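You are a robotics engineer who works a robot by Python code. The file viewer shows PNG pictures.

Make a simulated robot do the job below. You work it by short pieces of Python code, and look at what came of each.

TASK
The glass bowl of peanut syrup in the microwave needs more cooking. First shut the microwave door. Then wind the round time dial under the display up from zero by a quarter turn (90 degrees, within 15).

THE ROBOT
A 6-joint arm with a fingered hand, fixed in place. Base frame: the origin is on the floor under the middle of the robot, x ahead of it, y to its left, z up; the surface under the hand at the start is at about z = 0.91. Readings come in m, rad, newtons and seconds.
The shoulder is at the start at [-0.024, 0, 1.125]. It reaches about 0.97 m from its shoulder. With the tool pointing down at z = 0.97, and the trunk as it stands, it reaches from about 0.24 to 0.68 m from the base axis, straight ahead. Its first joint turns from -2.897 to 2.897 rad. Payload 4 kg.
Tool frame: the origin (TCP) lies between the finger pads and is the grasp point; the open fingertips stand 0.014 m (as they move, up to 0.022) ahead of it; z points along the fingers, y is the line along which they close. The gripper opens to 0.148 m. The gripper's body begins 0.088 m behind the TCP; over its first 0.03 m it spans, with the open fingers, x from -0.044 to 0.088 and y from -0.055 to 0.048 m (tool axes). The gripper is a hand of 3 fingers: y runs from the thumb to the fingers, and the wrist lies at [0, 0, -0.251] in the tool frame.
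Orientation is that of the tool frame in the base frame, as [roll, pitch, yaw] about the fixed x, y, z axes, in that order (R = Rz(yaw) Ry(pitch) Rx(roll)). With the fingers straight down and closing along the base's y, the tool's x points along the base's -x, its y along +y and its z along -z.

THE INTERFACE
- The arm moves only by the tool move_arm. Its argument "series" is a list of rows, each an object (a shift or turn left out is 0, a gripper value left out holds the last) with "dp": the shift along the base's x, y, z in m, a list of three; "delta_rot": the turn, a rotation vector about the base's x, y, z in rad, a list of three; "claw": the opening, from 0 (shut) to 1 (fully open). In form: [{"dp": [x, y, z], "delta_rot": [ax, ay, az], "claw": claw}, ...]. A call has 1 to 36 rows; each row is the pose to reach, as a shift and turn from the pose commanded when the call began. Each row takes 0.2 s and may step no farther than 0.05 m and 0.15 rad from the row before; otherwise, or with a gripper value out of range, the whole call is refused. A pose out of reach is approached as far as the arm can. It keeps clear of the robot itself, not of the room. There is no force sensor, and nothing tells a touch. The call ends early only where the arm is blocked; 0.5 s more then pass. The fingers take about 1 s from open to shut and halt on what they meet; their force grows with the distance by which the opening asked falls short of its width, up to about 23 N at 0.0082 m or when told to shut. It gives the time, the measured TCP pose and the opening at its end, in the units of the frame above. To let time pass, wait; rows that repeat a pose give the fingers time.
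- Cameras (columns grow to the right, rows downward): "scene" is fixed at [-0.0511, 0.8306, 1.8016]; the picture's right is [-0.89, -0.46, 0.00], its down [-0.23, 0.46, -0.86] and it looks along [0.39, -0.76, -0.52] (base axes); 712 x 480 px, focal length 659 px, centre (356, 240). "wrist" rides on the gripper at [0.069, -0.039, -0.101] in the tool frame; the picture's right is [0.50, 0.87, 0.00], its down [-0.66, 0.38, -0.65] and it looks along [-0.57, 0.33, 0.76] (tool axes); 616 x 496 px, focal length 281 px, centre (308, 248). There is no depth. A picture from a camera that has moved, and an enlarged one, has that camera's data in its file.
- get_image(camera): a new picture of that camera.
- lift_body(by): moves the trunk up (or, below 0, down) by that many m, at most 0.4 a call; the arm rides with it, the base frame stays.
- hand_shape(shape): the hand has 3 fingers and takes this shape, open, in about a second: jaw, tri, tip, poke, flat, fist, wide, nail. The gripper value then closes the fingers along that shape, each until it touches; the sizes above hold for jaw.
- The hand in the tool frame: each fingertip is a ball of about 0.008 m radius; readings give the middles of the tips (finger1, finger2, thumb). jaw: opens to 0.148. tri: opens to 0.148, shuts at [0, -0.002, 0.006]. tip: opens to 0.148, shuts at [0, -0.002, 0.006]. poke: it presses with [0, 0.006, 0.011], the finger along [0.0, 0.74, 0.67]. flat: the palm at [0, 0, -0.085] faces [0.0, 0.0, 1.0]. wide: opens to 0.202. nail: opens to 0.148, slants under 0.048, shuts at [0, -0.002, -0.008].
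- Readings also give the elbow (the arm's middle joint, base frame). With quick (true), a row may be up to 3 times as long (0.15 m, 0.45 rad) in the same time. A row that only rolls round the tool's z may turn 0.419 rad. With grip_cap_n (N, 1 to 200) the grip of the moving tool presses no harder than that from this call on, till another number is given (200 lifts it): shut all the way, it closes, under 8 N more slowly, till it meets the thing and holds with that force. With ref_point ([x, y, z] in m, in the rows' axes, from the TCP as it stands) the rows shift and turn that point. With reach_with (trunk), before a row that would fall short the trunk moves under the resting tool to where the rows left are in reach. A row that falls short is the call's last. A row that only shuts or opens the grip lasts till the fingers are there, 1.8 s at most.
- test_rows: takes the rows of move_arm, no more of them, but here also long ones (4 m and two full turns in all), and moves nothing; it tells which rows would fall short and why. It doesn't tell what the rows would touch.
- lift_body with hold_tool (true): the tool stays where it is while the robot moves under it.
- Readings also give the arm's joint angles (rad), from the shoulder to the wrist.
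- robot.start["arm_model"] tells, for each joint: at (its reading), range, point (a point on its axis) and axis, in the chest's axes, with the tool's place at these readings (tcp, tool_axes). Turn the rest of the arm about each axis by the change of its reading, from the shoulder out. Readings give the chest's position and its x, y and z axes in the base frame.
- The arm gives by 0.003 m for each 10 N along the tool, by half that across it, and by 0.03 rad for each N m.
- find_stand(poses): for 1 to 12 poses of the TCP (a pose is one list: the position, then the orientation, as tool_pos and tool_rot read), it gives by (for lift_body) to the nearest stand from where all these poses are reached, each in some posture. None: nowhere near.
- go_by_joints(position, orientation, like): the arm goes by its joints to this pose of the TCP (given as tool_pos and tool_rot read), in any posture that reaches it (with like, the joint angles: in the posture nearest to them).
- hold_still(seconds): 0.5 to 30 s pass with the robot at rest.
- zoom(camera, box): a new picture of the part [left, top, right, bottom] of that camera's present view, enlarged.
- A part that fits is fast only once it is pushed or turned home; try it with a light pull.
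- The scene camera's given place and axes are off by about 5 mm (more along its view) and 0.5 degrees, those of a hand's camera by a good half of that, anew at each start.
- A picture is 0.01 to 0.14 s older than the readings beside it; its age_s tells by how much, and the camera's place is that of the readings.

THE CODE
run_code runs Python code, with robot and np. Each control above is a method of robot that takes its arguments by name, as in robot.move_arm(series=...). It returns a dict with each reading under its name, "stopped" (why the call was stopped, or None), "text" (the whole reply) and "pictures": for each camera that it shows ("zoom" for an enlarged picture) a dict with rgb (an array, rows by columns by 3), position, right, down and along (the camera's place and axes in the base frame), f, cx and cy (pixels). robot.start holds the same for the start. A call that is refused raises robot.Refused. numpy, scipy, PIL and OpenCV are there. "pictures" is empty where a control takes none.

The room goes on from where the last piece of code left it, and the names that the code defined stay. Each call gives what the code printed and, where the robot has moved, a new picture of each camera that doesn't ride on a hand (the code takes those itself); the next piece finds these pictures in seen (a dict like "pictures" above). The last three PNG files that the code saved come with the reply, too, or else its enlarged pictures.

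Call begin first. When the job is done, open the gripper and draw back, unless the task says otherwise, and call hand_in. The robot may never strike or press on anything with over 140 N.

Request:
begin()

```text
The code runs in /workdir/runs/start0.
time_s: 0.0
tool_pos: [0.3757, -0.2711, 1.1868]
tool_rot: [-3.14, 0.0, -3.14]
gripper_width: 0.1479
shape: jaw
fingertips: [[0.0707, 0.0412, 0.006], [-0.0709, 0.041, 0.0057], [0.0009, -0.0822, 0.006]]
joint angles: [0.653, 0.168, 0.0, 1.517, 0.082, 1.353, -2.238]
elbow: [0.1027, -0.0603, 1.4727]
trunk travel left (down, up): [-0.275, 0.042]
chest position: [-0.0542, -0.0008, 1.1294]
chest axes: [[0.9912, 0.0004, -0.1322], [-0.0004, 1.0, 0.0], [0.1322, 0.0001, 0.9912]]
at 0 s; pictures: scene
```

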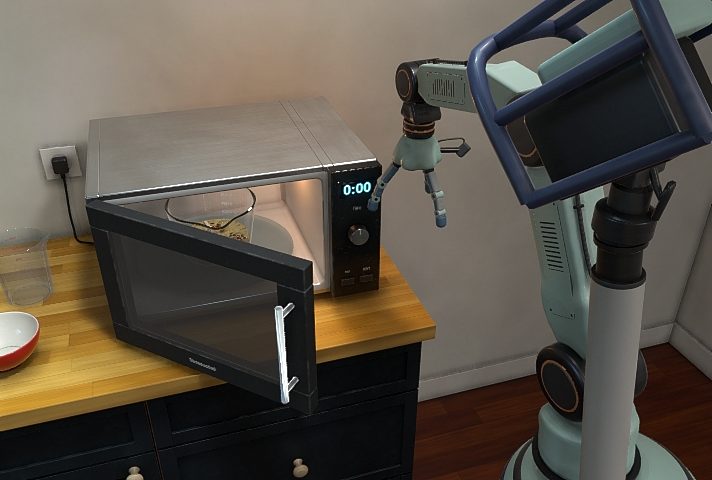

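```python
import json
from PIL import Image
s=robot.start
for k,v in s.items():
    if k!='pictures': print(k, v)
w=robot.get_image(camera='wrist')
print(w['text'])
p=w['pictures']['wrist']
print({k:v for k,v in p.items() if k!='rgb'})
Image.fromarray(p['rgb']).save('w0.png')
z=robot.zoom(camera='scene',box=[300,150,420,310])
print({k:v for k,v in z['pictures']['zoom'].items() if k!='rgb'})
Image.fromarray(z['pictures']['zoom']['rgb']).save('z0.png')
z=robot.zoom(camera='scene',box=[60,80,420,430])
Image.fromarray(z['pictures']['zoom']['rgb']).save('z1.png')
print({k:v for k,v in s['pictures']['scene'].items() if k!='rgb'})
```

```text
stopped None
text time_s: 0.0
tool_pos: [0.3757, -0.2711, 1.1868]
tool_rot: [-3.14, 0.0, -3.14]
gripper_width: 0.1479
shape: jaw
fingertips: [[0.0707, 0.0412, 0.006], [-0.0709, 0.041, 0.0057], [0.0009, -0.0822, 0.006]]
joint angles: [0.653, 0.168, 0.0, 1.517, 0.082, 1.353, -2.238]
elbow: [0.1027, -0.0603, 1.4727]
trunk travel left (down, up): [-0.275, 0.042]
chest position: [-0.0542, -0.0008, 1.1294]
chest axes: [[0.9912, 0.0004, -0.1322], [-0.0004, 1.0, 0.0], [0.1322, 0.0001, 0.9912]]
time_s 0.0
tool_pos [0.3757, -0.2711, 1.1868]
tool_rot [-3.14, 0.0, -3.14]
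gripper_width 0.1479
shape jaw
fingertips [[0.0707, 0.0412, 0.006], [-0.0709, 0.041, 0.0057], [0.0009, -0.0822, 0.006]]
joint angles [0.653, 0.168, 0.0, 1.517, 0.082, 1.353, -2.238]
elbow [0.1027, -0.0603, 1.4727]
trunk travel left (down, up) [-0.275, 0.042]
chest position [-0.0542, -0.0008, 1.1294]
chest axes [[0.9912, 0.0004, -0.1322], [-0.0004, 1.0, 0.0], [0.1322, 0.0001, 0.9912]]
arm_model {'at': [0.65206, 0.16668, 0.0, 1.51669, 0.08273, 1.3528, -2.23716], 'range': [[-2.86234, 2.86234], [-1.46608, 2.05949], [0.0, 0.0], [0.03491, 2.56563], [-2.86234, 2.86234], [-2.00713, 2.00713], [-3.00197, 3.00197]], 'point': [[0.03, 0.0, -0.1675], [0.03, 0.0, 0.0], [0.0448, -0.0113, 0.1108], [0.1092, -0.0605, 0.3629], [0.1999, -0.1297, 0.3883], [0.3856, -0.2714, 0.3619], [0.3949, -0.2714, 0.2925]], 'axis': [[0.0, 0.0, -1.0], [0.6068, 0.7949, 0.0], [0.0, 0.0, 0.0], [0.6068, 0.7949, 0.0], [0.7898, -0.6029, -0.1123], [0.6121, 0.7865, 0.0821], [0.1329, 0.0, -0.9911]], 'slides': [False, False, False, False, False, False, False], 'tcp': [0.4189, -0.2714, 0.1134], 'tool_axes': [[-0.9911, -0.0007, -0.1329], [-0.0007, 1.0, -0.0001], [0.1329, 0.0, -0.9911]]}
taken
{'position': array([ 0.3077, -0.3112,  1.2873]), 'right': array([-5.014e-01,  8.653e-01, -3.000e-04]), 'down': array([0.6538, 0.3791, 0.6549]), 'along': array([ 0.5667,  0.3281, -0.7558]), 'f': 281.4, 'cx': 308.0, 'cy': 248.0, 'age_s': 0.03}
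{'position': array([-0.0511,  0.8306,  1.8016]), 'right': array([-0.89 , -0.456,  0.   ]), 'down': array([-0.2348,  0.4583, -0.8572]), 'along': array([ 0.3909, -0.7629, -0.515 ]), 'f': 1978.2, 'cx': 344.0, 'cy': 270.0, 'age_s': 0.024}
{'position': array([-0.0511,  0.8306,  1.8016]), 'right': array([-0.89 , -0.456,  0.   ]), 'down': array([-0.2348,  0.4583, -0.8572]), 'along': array([ 0.3909, -0.7629, -0.515 ]), 'f': 659.4, 'cx': 356.0, 'cy': 240.0, 'age_s': 0.024}
at 0 s; pictures: w0.png, z0.png, z1.png
```

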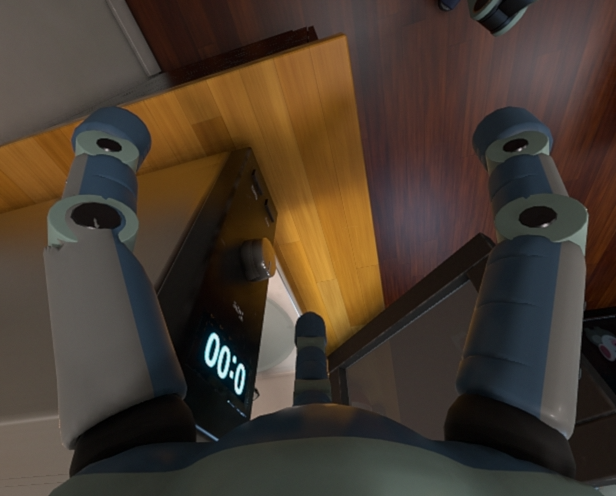

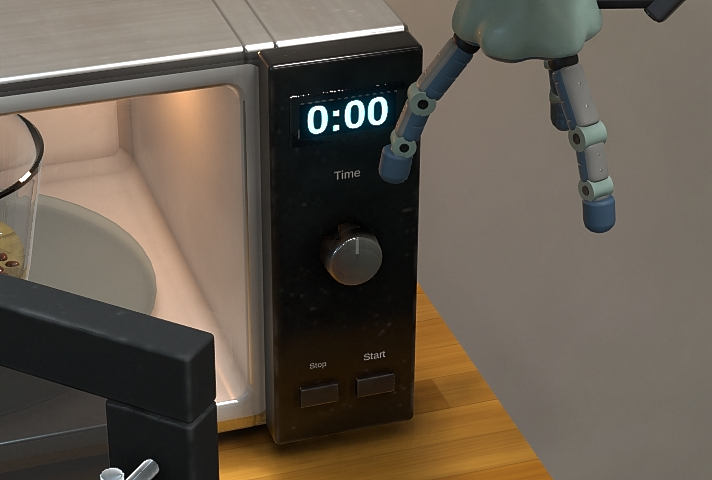

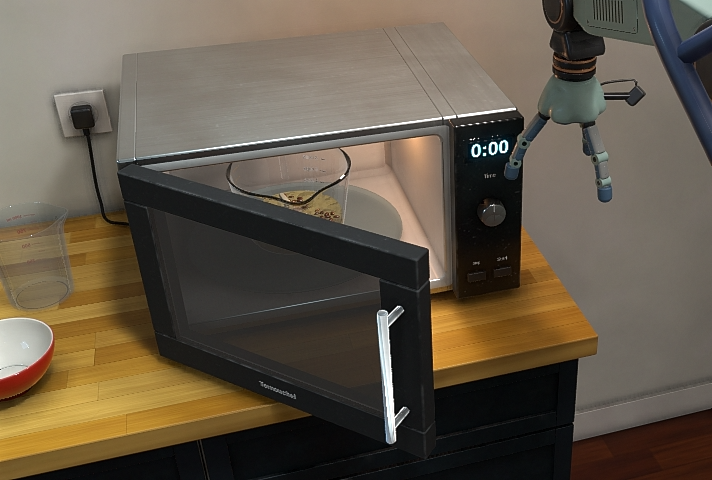

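```python
def ray(p,u,v):
    d=np.array(p['along'])+np.array(p['right'])*(u-p['cx'])/p['f']+np.array(p['down'])*(v-p['cy'])/p['f']
    return np.array(p['position']),d/np.linalg.norm(d)
def tri(*rs):
    A=np.zeros((3,3));b=np.zeros(3)
    for o,d in rs:
        M=np.eye(3)-np.outer(d,d);A+=M;b+=M@o
    x=np.linalg.solve(A,b)
    return x.round(4),[round(float(np.linalg.norm(np.cross(x-o,d))),4) for o,d in rs]
def onz(r,z):
    o,d=r;return (o+d*(z-o[2])/d[2]).round(4)
def onplane(r,p0,n):
    o,d=r;return (o+d*((np.array(p0)-o)@n)/(d@n)).round(4)
def proj(p,X):
    q=np.array(X)-p['position'];z=q@p['along']
    return np.array([p['cx']+p['f']*(q@p['right'])/z,p['cy']+p['f']*(q@p['down'])/z]).round(1)
S0=s['pictures']['scene'];W0=p
def zoom(cam,box,name):
    z=robot.zoom(camera=cam,box=box)['pictures']['zoom']
    Image.fromarray(z['rgb']).save(name);return z
print('dial',tri(ray(S0,359.3,236.7),ray(W0,268,258)))
print('counter corner',tri(ray(S0,436,326),ray(W0,346,35)))
print('panel low right',tri(ray(S0,378.5,289.5),ray(W0,250,148)))
print('door low corner',tri(ray(S0,317,410),ray(W0,493,241)))
for n,(u,v) in dict(cc=(436,326),c2=(0,417),c3=(380,246)).items(): print(n,onz(ray(S0,u,v),0.91))
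za=zoom('wrist',[180,120,340,300],'za.png')
zb=zoom('scene',[240,240,360,420],'zb.png')
zc=zoom('scene',[70,170,220,360],'zc.png')
for z in (za,zb,zc):print(z['f'],z['cx'],z['cy'],z['rgb'].shape)
```

```text
dial (array([ 0.494 , -0.2499,  1.0821]), [0.0008, 0.0008])
counter corner (array([ 0.3105, -0.2617,  0.8992]), [0.0016, 0.0016])
panel low right (array([ 0.4721, -0.3055,  0.9169]), [0.0004, 0.0004])
door low corner (array([0.4065, 0.098 , 0.9296]), [0.0034, 0.0034])
cc [ 0.3078 -0.2483  0.91  ]
c2 [0.9162 0.3595 0.91  ]
c3 [ 0.5567 -0.4917  0.91  ]
775.3 440.3 352.7 (496, 616, 3)
1758.4 505.3 0.0 (480, 712, 3)
1665.8 889.1 176.8 (480, 712, 3)
at 0 s; pictures: za.png, zb.png, zc.png
```

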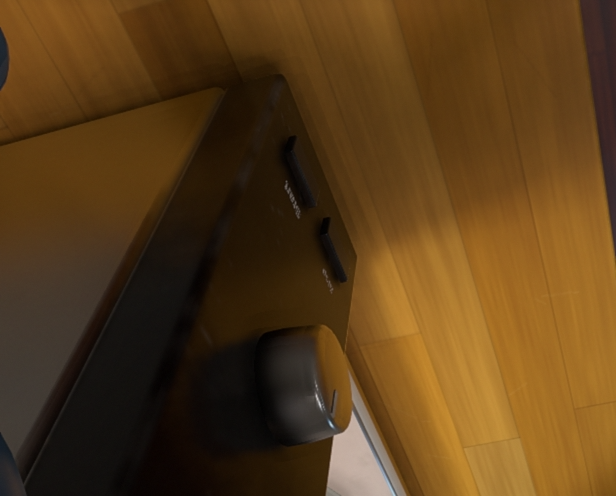

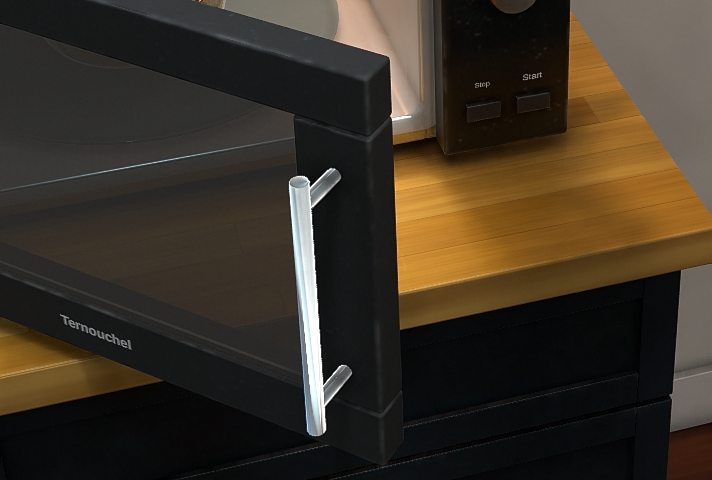

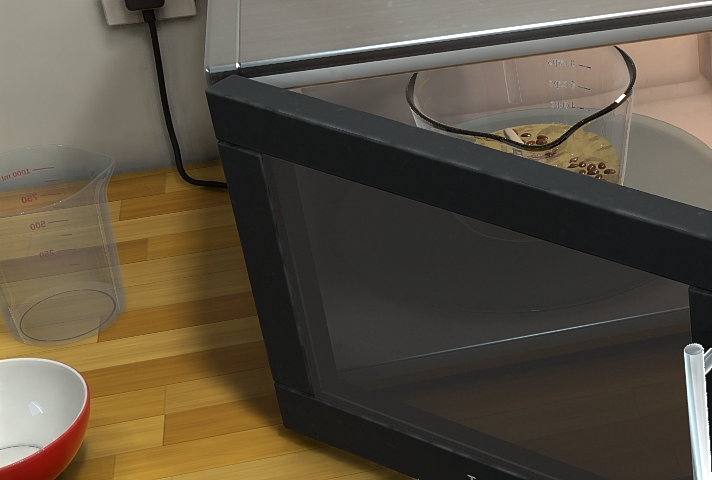

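```python
Z0=z0=None
z0=zoom('scene',[300,150,420,310],'z0.png')
def vert(r,xy):
    o,d=r;t=((np.array(xy)-o[:2])@d[:2])/(d[:2]@d[:2]);return (o+d*t).round(4)
print('panel top right',vert(ray(z0,421,46),[0.4721,-0.3055]))
print('panel low R',onz(ray(z0,413,419),0.917),'low L',onz(ray(z0,276,445),0.917))
for h in (1.2,1.21,1.22,1.23):
    print(h,'top R',onz(ray(z0,421,46),h),'panel top L',onz(ray(z0,270,66),h),'body top L',onz(ray(zc,207,72),h),'door top hinge front',onz(ray(zc,206,92),h),'hinge back',onz(ray(zc,236,76),h))
    print('   door free top front',onz(ray(zb,366,80),h),'back',onz(ray(zb,390,57),h))
for h in (0.917,0.925):
    print('door low free front',onz(ray(zb,384,465),h),'back',onz(ray(zb,403,446),h),'hinge low front',onz(ray(zc,284,428),h))
```

```text
panel top right [ 0.4715 -0.3058  1.2311]
panel low R [ 0.4712 -0.3054  0.917 ] low L [ 0.5489 -0.2275  0.917 ]
1.2 top R [ 0.5    -0.3678  1.2   ] panel top L [ 0.5812 -0.2878  1.2   ] body top L [0.9537 0.0412 1.2   ] door top hinge front [0.9289 0.0658 1.2   ] hinge back [0.9284 0.0358 1.2   ]
   door free top front [0.4384 0.064  1.2   ] back [0.4384 0.0346 1.2   ]
1.21 top R [ 0.4908 -0.3479  1.21  ] panel top L [ 0.5707 -0.2693  1.21  ] body top L [0.937  0.0543 1.21  ] door top hinge front [0.9126 0.0785 1.21  ] hinge back [0.9121 0.049  1.21  ]
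   door free top front [0.4302 0.0768 1.21  ] back [0.4303 0.0479 1.21  ]
1.22 top R [ 0.4817 -0.328   1.22  ] panel top L [ 0.5602 -0.2507  1.22  ] body top L [0.9203 0.0674 1.22  ] door top hinge front [0.8963 0.0912 1.22  ] hinge back [0.8958 0.0622 1.22  ]
   door free top front [0.4221 0.0895 1.22  ] back [0.4221 0.0611 1.22  ]
1.23 top R [ 0.4725 -0.3081  1.23  ] panel top L [ 0.5497 -0.2321  1.23  ] body top L [0.9036 0.0806 1.23  ] door top hinge front [0.88   0.1039 1.23  ] hinge back [0.8796 0.0754 1.23  ]
   door free top front [0.4139 0.1022 1.23  ] back [0.414  0.0743 1.23  ]
door low free front [0.4143 0.1028 0.917 ] back [0.4116 0.0816 0.917 ] hinge low front [0.8809 0.1054 0.917 ]
door low free front [0.4101 0.1093 0.925 ] back [0.4074 0.0884 0.925 ] hinge low front [0.8725 0.112  0.925 ]
at 0 s; pictures: z0.png
```

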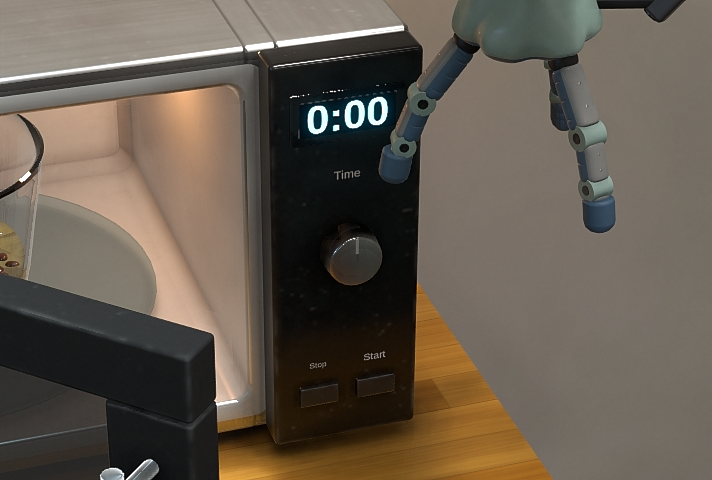

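```python
from scipy.spatial.transform import Rotation as Rot, Slerp
from scipy.optimize import least_squares
a=onplane(ray(zb,335,176),[0,0.103,0],np.array([0,1,0]));b=onplane(ray(zb,346,372),[0,0.103,0],np.array([0,1,0]))
print('posts',a,b)
print('bar top',onplane(ray(zb,299,182),a,np.array([1,0,0])),'bar low',onplane(ray(zb,317,432),a,np.array([1,0,0])))
print('frame corner',onplane(ray(zb,294,116),[0,0.103,0],np.array([0,1,0])))
AM=s['arm_model']
def fk(q,st=s):
    C=np.array(st['chest axes']).T;c=np.array(st['chest position'])
    R=np.eye(3);t=np.zeros(3);pts=[]
    for i in range(7):
        P=np.array(AM['point'][i]);ax=np.array(AM['axis'][i])
        pts.append(c+C@(R@P+t))
        if np.linalg.norm(ax)<.5: continue
        Ri=Rot.from_rotvec(ax/np.linalg.norm(ax)*(q[i]-AM['at'][i])).as_matrix()
        t=R@(P-Ri@P)+t;R=R@Ri
    return c+C@(R@np.array(AM['tcp'])+t),C@R@np.array(AM['tool_axes']).T,np.array(pts)
rg=np.array(AM['range']);idx=[0,1,3,4,5,6]
def ik(P,R,q0,st=s):
    def f(x):
        q=np.zeros(7);q[idx]=x;p,r,_=fk(q,st)
        return np.r_[p-P,0.3*Rot.from_matrix(r@R.T).as_rotvec()]
    r=least_squares(f,np.clip(np.array(q0)[idx],rg[idx,0]+1e-3,rg[idx,1]-1e-3),bounds=(rg[idx,0],rg[idx,1]))
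    q=np.zeros(7);q[idx]=r.x;return q.round(3),round(float(np.linalg.norm(r.fun)),4)
print(fk(s['joint angles']))
def toolR(head,pitch,roll):
    # head: heading of tool z (deg), pitch: downward (deg), roll: about tool z; roll 0 -> tool x points up
    h,pi=np.radians([head,pitch])
    z=np.array([np.cos(h)*np.cos(pi),np.sin(h)*np.cos(pi),-np.sin(pi)])
    x=np.array([np.cos(h)*np.sin(pi),np.sin(h)*np.sin(pi),np.cos(pi)])
    return np.c_[x,np.cross(z,x),z]@Rot.from_euler('z',roll,degrees=True).as_matrix()
q=s['joint angles']
for roll in (135,180,210,270):
  print('roll',roll)
  for P,h,pi in [((0.47,0.17,1.21),-60,25),((0.47,0.115,1.21),-60,25),((0.50,-0.04,1.21),-52,25),((0.585,-0.18,1.21),-45,25),((0.49,-0.245,1.082),-45,0)]:
    qq,e=ik(np.array(P),toolR(h,pi,roll),q);print(P,qq,e,fk(qq)[2][[3,5]].round(2).tolist())
```

```text
posts [0.4394 0.103  1.1519] [0.4403 0.103  0.9905]
bar top [0.4394 0.1412 1.1729] bar low [0.4394 0.1421 0.9711]
frame corner [0.4666 0.103  1.1881]
(array([ 0.37566947, -0.27253981,  1.18571489]), array([[-9.99947036e-01, -1.04214054e-03, -1.18561230e-03],
       [-1.04521009e-03,  9.99999714e-01,  3.73414421e-04],
       [ 1.18517737e-03,  4.14823983e-04, -9.99947159e-01]]), array([[-4.66075000e-02, -8.04750000e-04,  9.59408000e-01],
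       [-2.44640000e-02, -7.88000000e-04,  1.12543400e+00],
       [ 4.95942006e-03, -1.21737116e-02,  1.23326399e+00],
       [ 1.02342004e-01, -6.15853037e-02,  1.47449676e+00],
       [ 1.95572822e-01, -1.30856803e-01,  1.48750262e+00],
       [ 3.75988753e-01, -2.72633430e-01,  1.43643017e+00],
       [ 3.75899703e-01, -2.72607279e-01,  1.36641148e+00]]))
roll 135
(0.47, 0.17, 1.21) [-0.806  0.381  0.     1.574 -1.143  1.638 -0.22 ] 0.0 [[0.14, 0.13, 1.44], [0.36, 0.37, 1.32]]
(0.47, 0.115, 1.21) [-0.725  0.283  0.     1.718 -1.174  1.551 -0.207] 0.0 [[0.13, 0.09, 1.46], [0.36, 0.31, 1.32]]
(0.5, -0.04, 1.21) [-0.374  0.061  0.     2.008 -1.395  1.122 -0.276] 0.0 [[0.08, 0.02, 1.49], [0.36, 0.14, 1.32]]
(0.585, -0.18, 1.21) [ 0.045  0.147  0.     1.875 -1.592  0.656 -0.383] 0.0 [[0.12, -0.0, 1.47], [0.42, -0.02, 1.32]]
(0.49, -0.245, 1.082) [ 0.195  0.465  0.     2.357  0.602 -1.4   -2.442] 0.0 [[0.21, -0.04, 1.41], [0.31, -0.07, 1.08]]
roll 180
(0.47, 0.17, 1.21) [-0.806  0.381  0.     1.574 -1.143  1.638  0.565] 0.0 [[0.14, 0.13, 1.44], [0.36, 0.37, 1.32]]
(0.47, 0.115, 1.21) [-0.725  0.283  0.     1.718 -1.174  1.551  0.578] 0.0 [[0.13, 0.09, 1.46], [0.36, 0.31, 1.32]]
(0.5, -0.04, 1.21) [-0.374  0.061  0.     2.008 -1.395  1.122  0.51 ] 0.0 [[0.08, 0.02, 1.49], [0.36, 0.14, 1.32]]
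(0.585, -0.18, 1.21) [ 0.045  0.147  0.     1.875 -1.592  0.656  0.402] 0.0 [[0.12, -0.0, 1.47], [0.42, -0.02, 1.32]]
(0.49, -0.245, 1.082) [ 0.195  0.465  0.     2.358  0.602 -1.4   -1.656] 0.0 [[0.21, -0.04, 1.41], [0.31, -0.07, 1.08]]
roll 210
(0.47, 0.17, 1.21) [-0.806  0.381  0.     1.574 -1.143  1.638  1.089] 0.0 [[0.14, 0.13, 1.44], [0.36, 0.37, 1.32]]
(0.47, 0.115, 1.21) [-0.725  0.283  0.     1.718 -1.174  1.551  1.102] 0.0 [[0.13, 0.09, 1.46], [0.36, 0.31, 1.32]]
(0.5, -0.04, 1.21) [-0.374  0.061  0.     2.008 -1.395  1.122  1.033] 0.0 [[0.08, 0.02, 1.49], [0.36, 0.14, 1.32]]
(0.585, -0.18, 1.21) [ 0.045  0.147  0.     1.875 -1.592  0.656  0.926] 0.0 [[0.12, -0.0, 1.47], [0.42, -0.02, 1.32]]
(0.49, -0.245, 1.082) [ 0.195  0.465  0.     2.358  0.602 -1.4   -1.133] 0.0 [[0.21, -0.04, 1.41], [0.31, -0.07, 1.08]]
roll 270
(0.47, 0.17, 1.21) [-0.806  0.381  0.     1.574  1.999 -1.638 -1.005] 0.0 [[0.14, 0.13, 1.44], [0.36, 0.37, 1.32]]
(0.47, 0.115, 1.21) [-0.725  0.283  0.     1.719  1.967 -1.551 -0.992] 0.0 [[0.13, 0.09, 1.46], [0.36, 0.31, 1.32]]
(0.5, -0.04, 1.21) [-0.374  0.061  0.     2.008  1.746 -1.122 -1.061] 0.0 [[0.08, 0.02, 1.49], [0.36, 0.14, 1.32]]
(0.585, -0.18, 1.21) [ 0.045  0.147  0.     1.876  1.549 -0.656 -1.168] 0.0 [[0.12, -0.0, 1.47], [0.42, -0.02, 1.32]]
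(0.49, -0.245, 1.082) [ 0.195  0.465  0.     2.358  0.602 -1.4   -0.086] 0.0 [[0.21, -0.04, 1.41], [0.31, -0.07, 1.08]]
at 0 s; pictures: none, as the robot has not moved
```

```python
ST=dict(s)
def pose(st=None):
    st=st or ST
    return np.array(st['tool_pos']),Rot.from_euler('xyz',st['tool_rot']).as_matrix()
CMD=list(pose())
def rows_for(wps,step=0.035,astep=0.11,claw=None):
    P0,R0=CMD;rows=[];Pa,Ra=P0,R0
    for P,R in wps:
        P=np.array(P,float);rv=Rot.from_matrix(R@Ra.T).as_rotvec()
        n=max(1,int(np.ceil(max(np.linalg.norm(P-Pa)/step,np.linalg.norm(rv)/astep))))
        for i in range(1,n+1):
            Ri=Rot.from_rotvec(rv*i/n).as_matrix()@Ra
            r={'dp':(Pa+(P-Pa)*i/n-P0).tolist(),'delta_rot':Rot.from_matrix(Ri@R0.T).as_rotvec().tolist()}
            if claw is not None:r['claw']=claw
            rows.append(r)
        Pa,Ra=P,R
    return rows
def upd(r):
    global ST
    ST=r
    print('t',r['time_s'],'pos',r['tool_pos'],'rot',r['tool_rot'],'w',r['gripper_width'],'q',r['joint angles'],'stopped',r['stopped'])
def move(wps,step=0.035,astep=0.11,claw=None,**kw):
    rows=rows_for(wps,step,astep,claw);assert len(rows)<=36,len(rows)
    r=robot.move_arm(series=rows,**kw);upd(r)
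    if r['stopped']: print(r['text']);CMD[:]=pose()
    else:
        CMD[:]=[np.array(wps[-1][0],float),wps[-1][1]]
        P,R=pose();print('   err',(P-CMD[0]).round(4),Rot.from_matrix(R@CMD[1].T).as_rotvec().round(4))
    return r
def wrist(name):
    p=robot.get_image(camera='wrist')['pictures']['wrist'];Image.fromarray(p['rgb']).save(name);return p
Rd=CMD[1]
w1=[((0.33,-0.23,1.22),Rd),((0.35,-0.22,1.32),Rd)]
q=s['joint angles']
qa,_=ik(np.array(w1[-1][0]),Rd,q);qb,e=ik(np.array((0.42,0.24,1.32)),toolR(-58,30,30),[-0.8,.38,0,1.57,-1.14,1.6,-2.05]);print(qa,qb,e)
w2=[]
for t in np.linspace(0,1,9)[1:]:
    P,R,pts=fk(qa+(qb-qa)*t);P[2]=max(P[2],1.32);U,_,Vt=np.linalg.svd(R);w2.append((P,U@Vt));print(P.round(3),R[:,2].round(2),pts[5].round(2))
rows=rows_for(w1+w2,0.045,0.13);print(len(rows))
print(robot.test_rows(series=rows)['text'])
```

```text
[ 0.612  0.044  0.     1.289  0.075  1.699 -2.17 ] [-0.981  0.35   0.     1.267 -1.08   1.876 -2.286] 0.0
[ 0.373 -0.182  1.32 ] [-0.11 -0.08 -0.99] [ 0.4  -0.16  1.55]
[ 0.395 -0.14   1.32 ] [-0.18 -0.2  -0.96] [ 0.44 -0.09  1.53]
[ 0.415 -0.093  1.32 ] [-0.2  -0.34 -0.92] [ 0.47 -0.01  1.51]
[ 0.432 -0.04   1.32 ] [-0.16 -0.49 -0.86] [0.47 0.08 1.49]
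[0.444 0.02  1.32 ] [-0.06 -0.61 -0.79] [0.46 0.17 1.48]
[0.448 0.088 1.32 ] [ 0.09 -0.71 -0.7 ] [0.43 0.26 1.47]
[0.441 0.162 1.32 ] [ 0.26 -0.75 -0.61] [0.38 0.35 1.45]
[0.42 0.24 1.32] [ 0.46 -0.73 -0.5 ] [0.3  0.42 1.45]
21
every row is in reach
fingertips at the last pose, as now bent (base frame): [[0.374, 0.18, 1.352], [0.401, 0.27, 1.246], [0.494, 0.255, 1.352]]
at 0 s; pictures: scene
```

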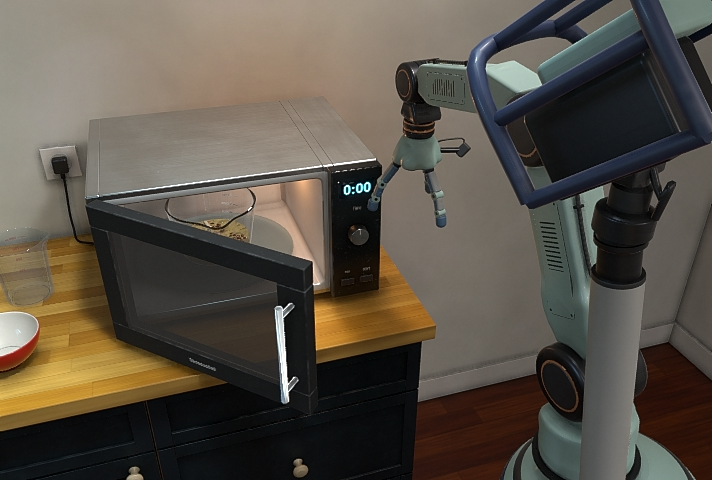

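```python
w1=[((0.33,-0.23,1.22),Rd),((0.35,-0.22,1.35),Rd)]
w2=[(P+np.array([0,0,0.04]),R) for P,R in w2]
t=robot.test_rows(series=rows_for(w1+w2,0.045,0.13));print(t['text'])
if 'every row is in reach' in t['text']:
    r=move(w1+w2,0.045,0.13)
    W1=wrist('w1.png')
```

```text
every row is in reach
fingertips at the last pose, as now bent (base frame): [[0.374, 0.18, 1.392], [0.401, 0.27, 1.286], [0.494, 0.255, 1.392]]
t 4.7 pos [0.4211, 0.2404, 1.3596] rot [-2.425, -0.845, -1.872] w 0.1479 q [-0.99, 0.358, 0.0, 1.14, -1.119, 1.936, -2.393] stopped None
   err [ 0.0013  0.0004 -0.0004] [ 0.0024 -0.0031 -0.0007]
at 5 s; pictures: scene, w1.png
```

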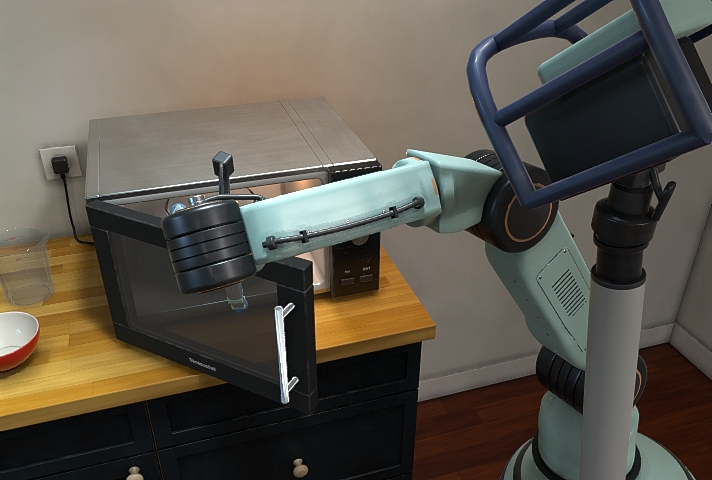

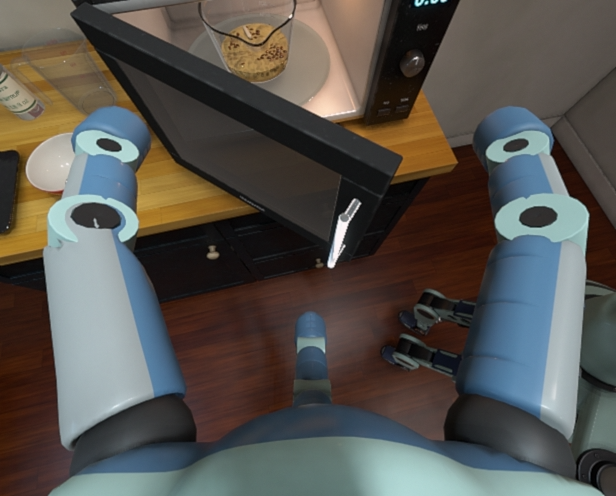

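```python
for n,X in dict(freetopfront=(0.414,0.1025,1.23),freetopback=(0.414,0.0745,1.23),hingetop=(0.88,0.104,1.23),hingelow=(0.88,0.104,0.917),bartop=(0.4394,0.1412,1.173),barlow=(0.4394,0.1412,0.971),dial=(0.494,-0.25,1.082)).items(): print(n,proj(W1,X))
print(tri(ray(zb,366,80),ray(W1,392,179)),tri(ray(zb,390,57),ray(W1,403,156)))
za=zoom('wrist',[180,0,440,200],'za.png');zb2=zoom('wrist',[290,130,430,280],'zb.png')
print(ST['chest position'],ST['chest axes'])
```

```text
freetopfront [385.8 178.3]
freetopback [397.9 158.8]
hingetop [67.  16.7]
hingelow [174.3 163.2]
bartop [339.5 219.3]
barlow [328.2 265.4]
dial [411.8  68.4]
(array([0.4091, 0.1065, 1.2357]), [0.0023, 0.0023]) (array([0.4119, 0.0739, 1.2326]), [0.0027, 0.0027])
[-0.0542, -0.001, 1.1294] [[0.9912, 0.0001, -0.1322], [0.0, 1.0, 0.0002], [0.1322, -0.0002, 0.9912]]
at 5 s; pictures: za.png, zb.png
```

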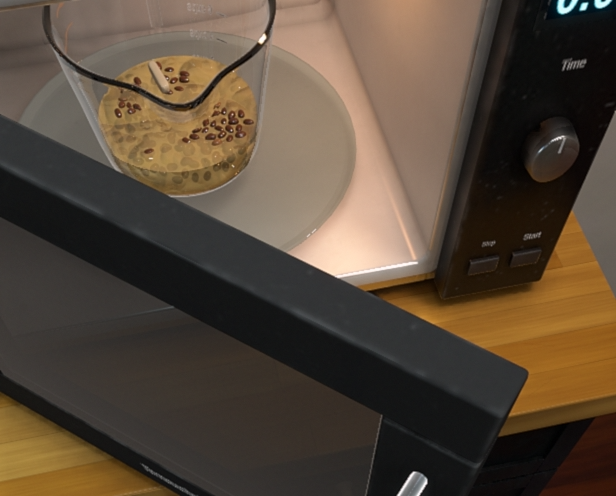

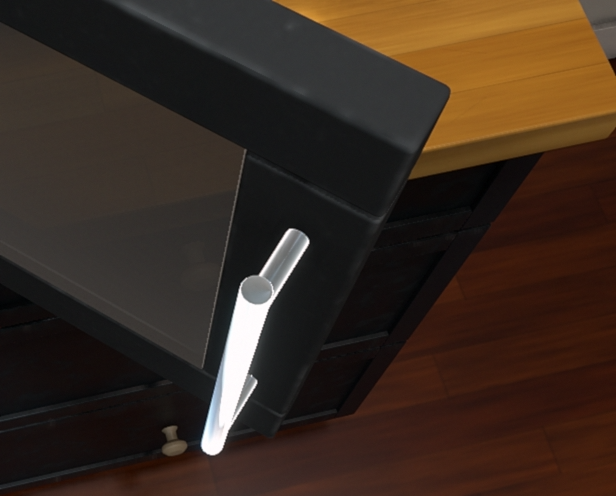

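```python
za=zoom('wrist',[195,0,305,90],'za.png');zb2=zoom('scene',[155,178,275,258],'zb.png')
r=robot.move_arm(series=[{'claw':0.0}]);upd(r);print(r['fingertips'])
```

```text
t 10.2 pos [0.4215, 0.2405, 1.3594] rot [-2.428, -0.847, -1.871] w 0.0527 q [-0.988, 0.36, 0.0, 1.136, -1.115, 1.937, -2.395] stopped None
[[0.0071, 0.0031, 0.0064], [-0.0067, 0.0037, 0.0072], [0.0005, -0.0714, 0.0059]]
at 11 s; pictures: scene, za.png, zb.png
```

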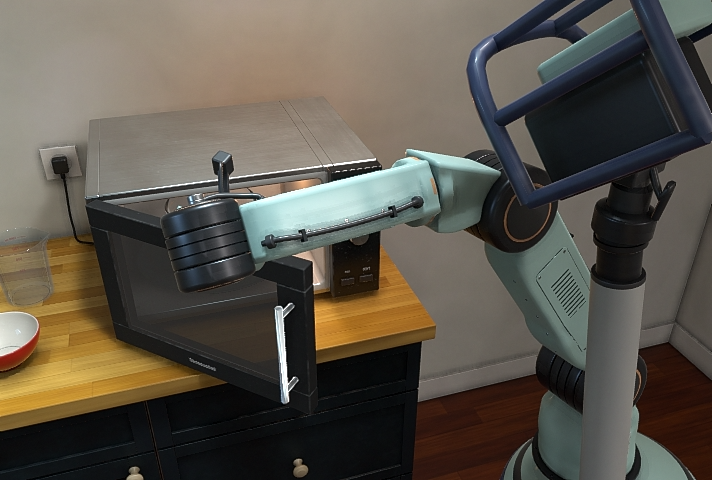

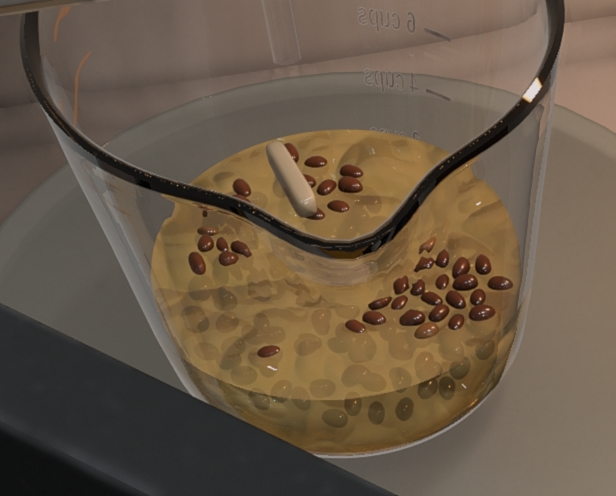

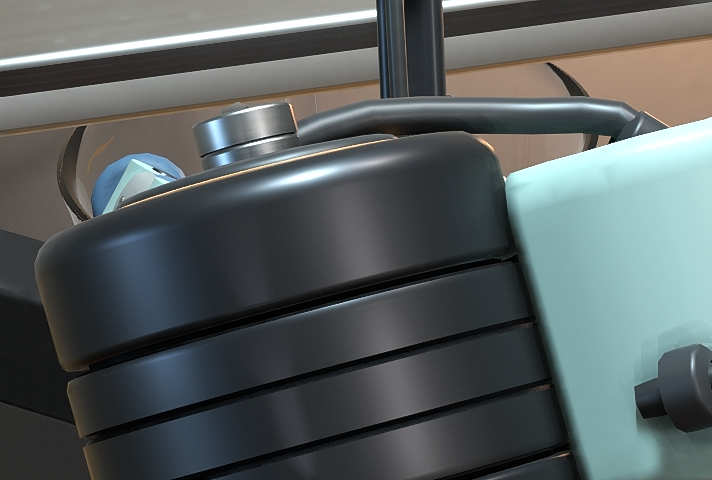

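```python
print(r['text'])
r=robot.hold_still(seconds=1.0);upd(r);print(r['fingertips'])
W=wrist('w.png')
```

```text
time_s: 10.2
tool_pos: [0.4215, 0.2405, 1.3594]
tool_rot: [-2.428, -0.847, -1.871]
gripper_width: 0.0527
shape: jaw
fingertips: [[0.0071, 0.0031, 0.0064], [-0.0067, 0.0037, 0.0072], [0.0005, -0.0714, 0.0059]]
joint angles: [-0.988, 0.36, 0.0, 1.136, -1.115, 1.937, -2.395]
elbow: [0.1135, 0.1404, 1.4462]
joints allow a turn about the tool's z of: [5.411, -0.524]
trunk travel left (down, up): [-0.275, 0.042]
chest position: [-0.0542, -0.0008, 1.1294]
chest axes: [[0.9912, 0.0, -0.1322], [0.0, 1.0, 0.0], [0.1322, 0.0, 0.9912]]
t 13.6 pos [0.4215, 0.2405, 1.3594] rot [-2.428, -0.847, -1.871] w 0.0 q [-0.988, 0.36, 0.0, 1.136, -1.115, 1.937, -2.395] stopped None
[[0.0071, 0.0031, 0.0064], [-0.0064, 0.0032, 0.0069], [0.0002, -0.0102, 0.0067]]
at 14 s; pictures: scene, w.png
```

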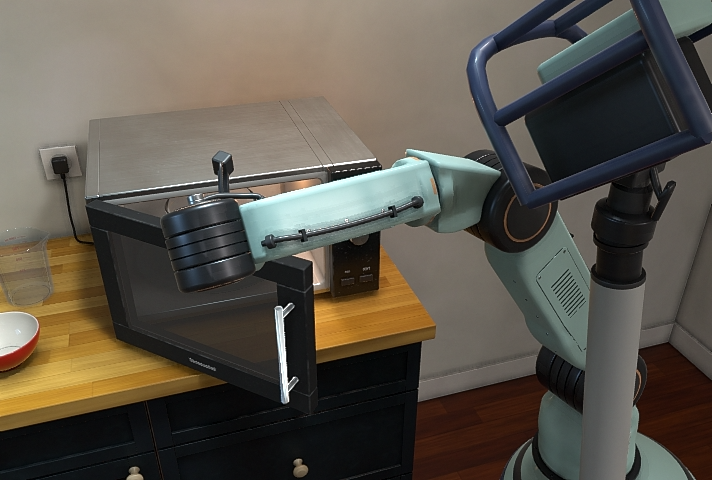

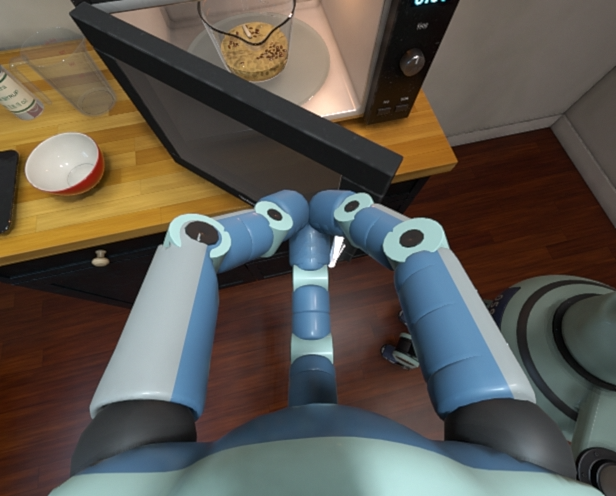

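```python
H=np.array([0.881,0.104,0])
def doorpose(phi,off,r=0.385,z=1.209):
    a=np.radians(phi);u=np.array([-np.cos(a),-np.sin(a),0]);n=np.array([-np.sin(a),np.cos(a),0])
    head=-72+(phi/45)*27
    return H+r*u+(off+0.014)*n+np.array([0,0,z]),toolR(head,17,30)
q=ST['joint angles']
for ph,off in [(0,.09),(0,.03),(0,0),(15,0),(30,0),(45,0)]:
    P,R=doorpose(ph,off);q,e=ik(P,R,q);print(P.round(3),q,e)
wp=[doorpose(0,0.08,z=1.24),doorpose(0,0.03)]
t=robot.test_rows(series=rows_for(wp+[doorpose(p,0) for p in range(0,46,5)]));print(t['text'])
if 'every row is in reach' in t['text']:
    move(wp,0.025,0.08);W=wrist('w.png')
```

```text
[0.496 0.208 1.209] [-0.802  0.675  0.     1.161 -1.185  1.921 -2.094] 0.0
[0.496 0.148 1.209] [-0.729  0.551  0.     1.376 -1.19   1.822 -2.035] 0.0
[0.496 0.118 1.209] [-0.688  0.497  0.     1.464 -1.201  1.774 -2.015] 0.0
[0.505 0.018 1.209] [-0.529  0.281  0.     1.807 -1.353  1.478 -1.986] 0.0
[ 0.541 -0.076  1.209] [-0.288  0.177  0.     1.951 -1.574  1.146 -1.992] 0.0
[ 0.599 -0.158  1.209] [-0.027  0.203  0.     1.904 -1.823  0.802 -1.968] 0.0
every row is in reach
fingertips at the last pose, as now bent (base frame): [[0.6, -0.169, 1.211], [0.603, -0.161, 1.199], [0.61, -0.158, 1.212]]
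t 15.9 pos [0.496, 0.1446, 1.2094] rot [-2.117, -0.974, -2.363] w 0.0 q [-0.726, 0.548, 0.0, 1.382, -1.192, 1.819, -2.032] stopped None
   err [ 0.     -0.0034  0.0004] [ 0.0003 -0.0023 -0.0022]
at 16 s; pictures: scene, w.png
```

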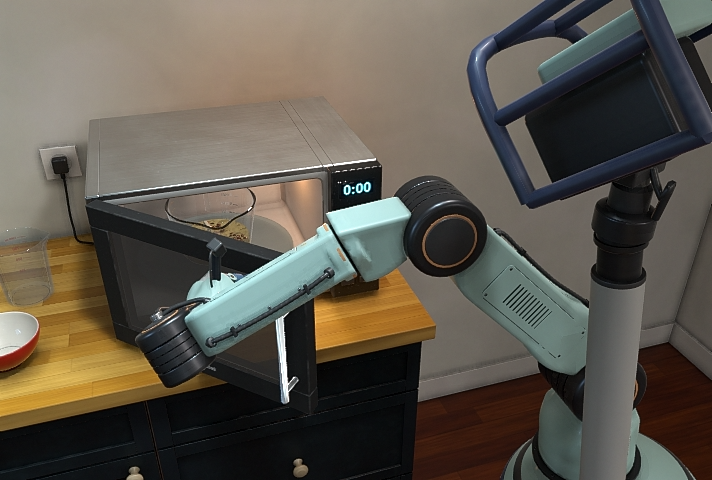

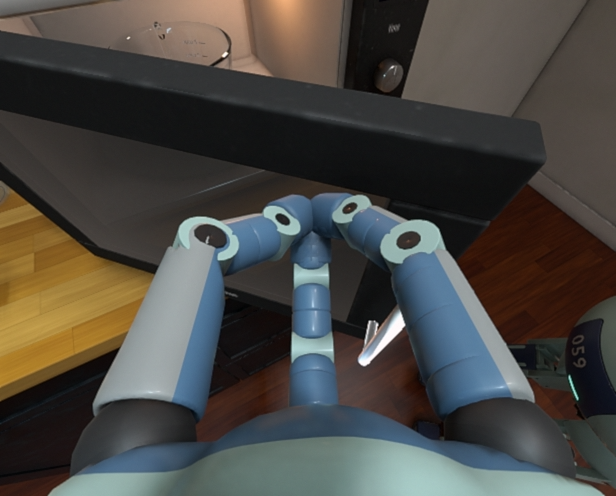

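```python
print(proj(W,[0.496,0.104,1.209]),proj(W,[0.412,0.104,1.232]))
move([doorpose(0,0)]+[doorpose(p,0) for p in np.arange(1.25,25.1,1.25)],0.009,0.08);W=wrist('w.png');print(ST['fingertips'])
```

```text
[332.7 169.2] [533.3 170. ]
t 21.0 pos [0.5263, -0.0461, 1.2102] rot [-2.123, -0.977, -2.099] w 0.0 q [-0.374, 0.201, 0.0, 1.918, -1.491, 1.264, -1.997] stopped None
   err [ 0.0001 -0.0001  0.0012] [-0.      0.0022 -0.0049]
[[0.0052, 0.002, 0.0056], [-0.005, 0.0036, 0.0066], [0.0001, -0.0061, 0.0053]]
at 21 s; pictures: scene, w.png
```

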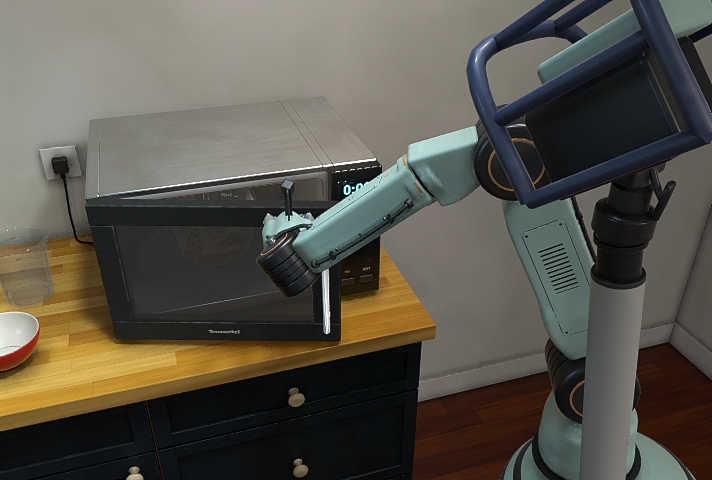

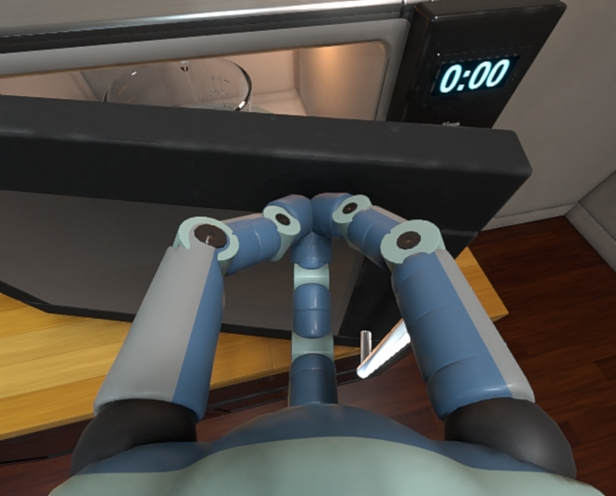

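```python
move([doorpose(p,0) for p in np.arange(26,42.1,1.0)],0.009,0.08);W=wrist('w.png');print(ST['fingertips'])
za=zoom('scene',[290,140,400,230],'za.png')
```

```text
t 24.9 pos [0.5864, -0.1437, 1.209] rot [-2.126, -0.975, -1.917] w 0.0 q [-0.073, 0.19, 0.0, 1.922, -1.768, 0.866, -1.983] stopped None
   err [ 0.0009 -0.0005  0.    ] [ 0.002   0.0031 -0.0034]
[[0.0052, 0.002, 0.0056], [-0.005, 0.0036, 0.0066], [0.0001, -0.0061, 0.0053]]
at 25 s; pictures: scene, w.png, za.png
```

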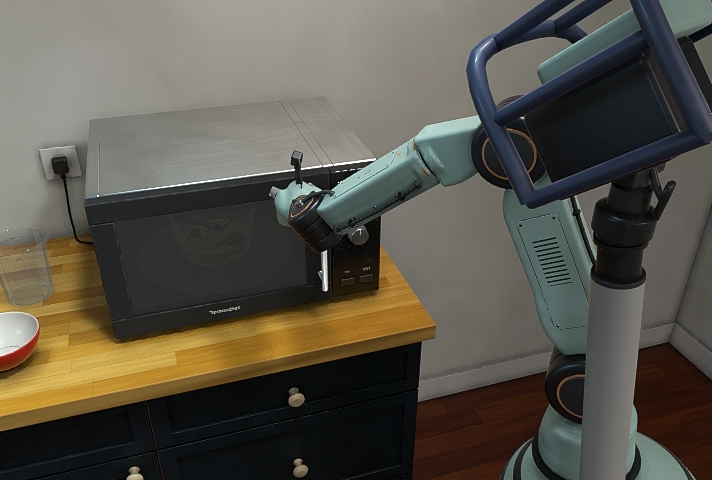

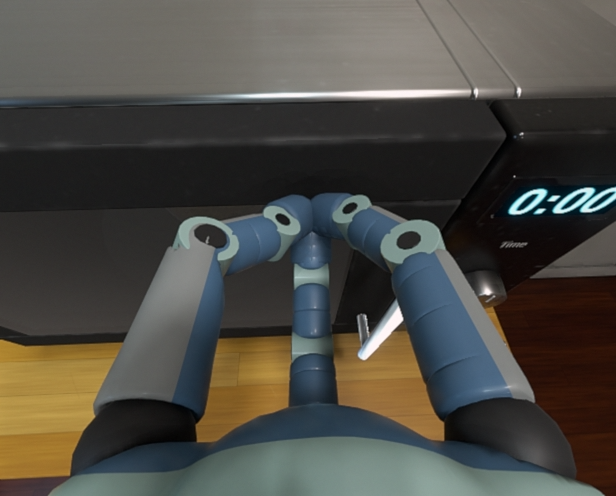

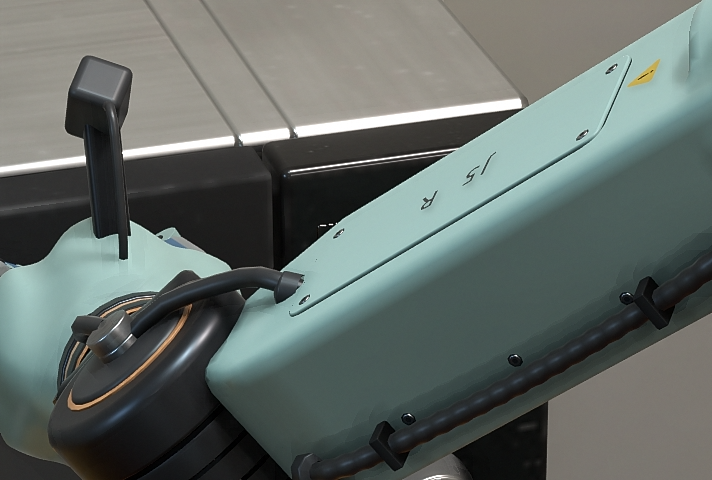

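```python
ims=[]
for ph in (42.7,43.4,44.0):
    move([doorpose(ph,0)],0.003,0.08);print(ST['fingertips'])
    z=robot.zoom(camera='wrist',box=[440,70,560,190])['pictures']['zoom'];ims.append(z['rgb'][:,:])
Image.fromarray(np.hstack(ims)).save('za.png');W=wrist('w.png')
```

```text
t 25.6 pos [0.5896, -0.1478, 1.2092] rot [-2.124, -0.974, -1.906] w 0.0 q [-0.061, 0.194, 0.0, 1.916, -1.78, 0.848, -1.981] stopped None
   err [ 0.001  -0.001   0.0002] [0.0026 0.0017 0.0019]
[[0.0052, 0.002, 0.0056], [-0.005, 0.0036, 0.0066], [0.0001, -0.0061, 0.0053]]
t 26.3 pos [0.5908, -0.1499, 1.2089] rot [-2.128, -0.974, -1.9] w 0.0 q [-0.051, 0.194, 0.0, 1.916, -1.794, 0.834, -1.977] stopped None
   err [-0.0008  0.0005 -0.0001] [ 0.0033  0.0039 -0.0028]
[[0.0052, 0.002, 0.0056], [-0.005, 0.0036, 0.0066], [0.0001, -0.0061, 0.0053]]
t 27.0 pos [0.593, -0.1529, 1.2084] rot [-2.127, -0.974, -1.897] w 0.0 q [-0.044, 0.199, 0.0, 1.909, -1.796, 0.826, -1.979] stopped None
   err [-0.0013  0.0005 -0.0006] [ 0.0031  0.0033 -0.0052]
[[0.0046, 0.003, 0.0065], [-0.005, 0.0036, 0.0066], [0.0001, -0.0061, 0.0053]]
at 27 s; pictures: scene, za.png, w.png
```

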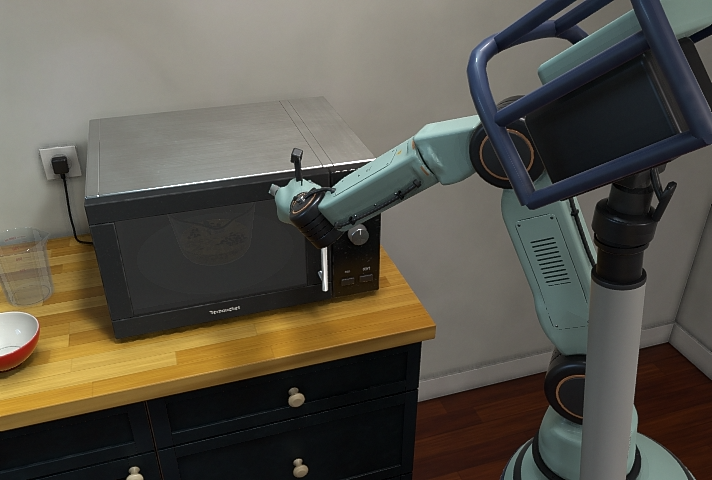

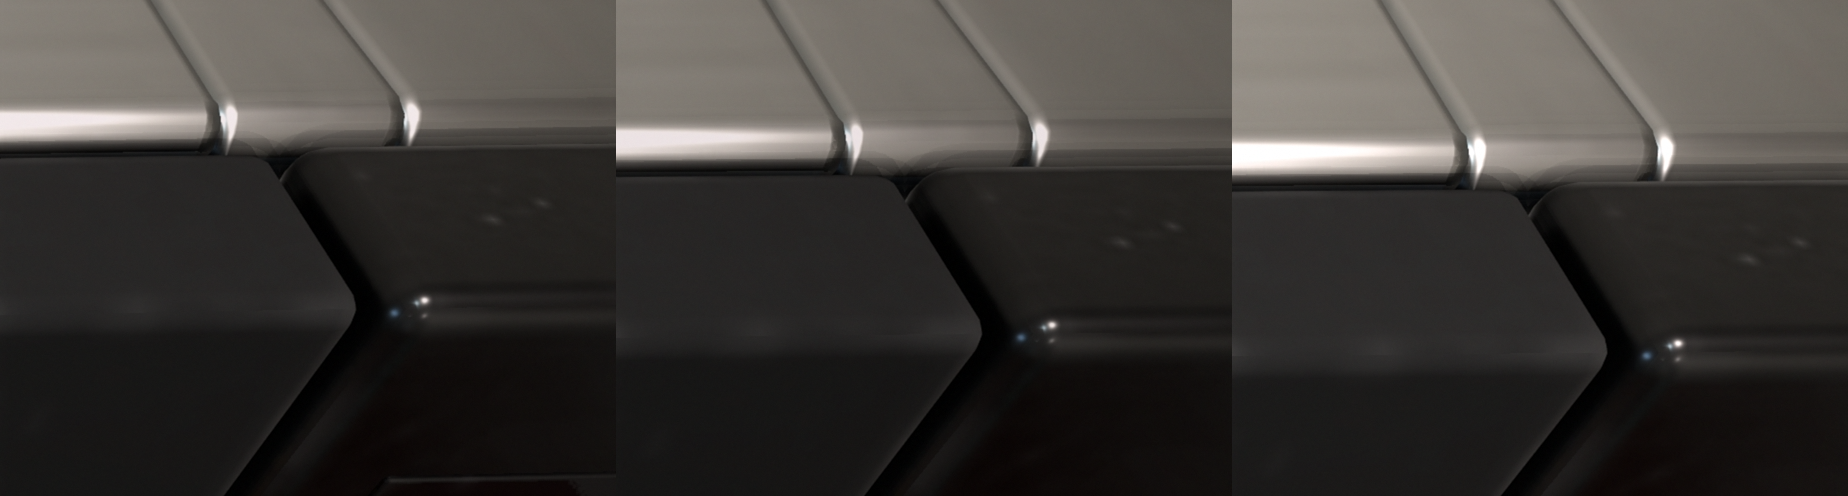

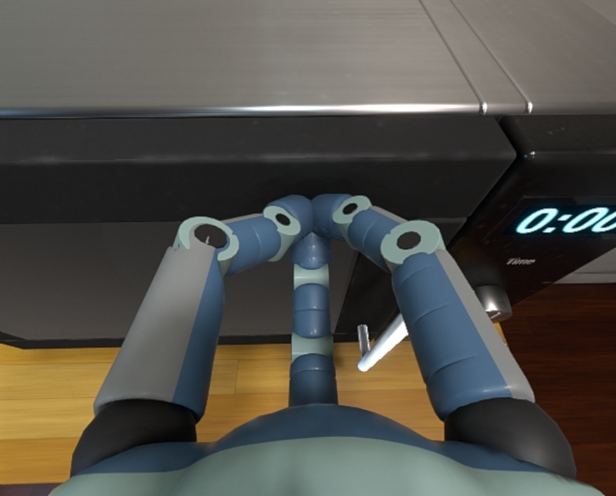

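```python
ims=[]
nn=np.array([-1,1,0])/2**.5
for ph in (44.5,45.0,45.4):
    move([doorpose(ph,0)],0.003,0.08);print(ST['fingertips'],'lag',(pose()[0]-CMD[0])@nn)
    z=robot.zoom(camera='wrist',box=[450,80,570,200])['pictures']['zoom'];ims.append(z['rgb'][:,:])
    if (pose()[0]-CMD[0])@nn>0.003 or ST['stopped']:break
Image.fromarray(np.hstack(ims)).save('za.png');W=wrist('w.png')
```

```text
t 27.5 pos [0.5932, -0.1529, 1.2087] rot [-2.128, -0.976, -1.888] w 0.0 q [-0.04, 0.197, 0.0, 1.911, -1.805, 0.815, -1.977] stopped None
   err [-0.0034  0.003  -0.0003] [ 0.0013  0.0045 -0.0023]
[[0.0046, 0.003, 0.0065], [-0.005, 0.0036, 0.0066], [0.0001, -0.0061, 0.0053]] lag 0.004490416448892085
at 28 s; pictures: scene, za.png, w.png
```

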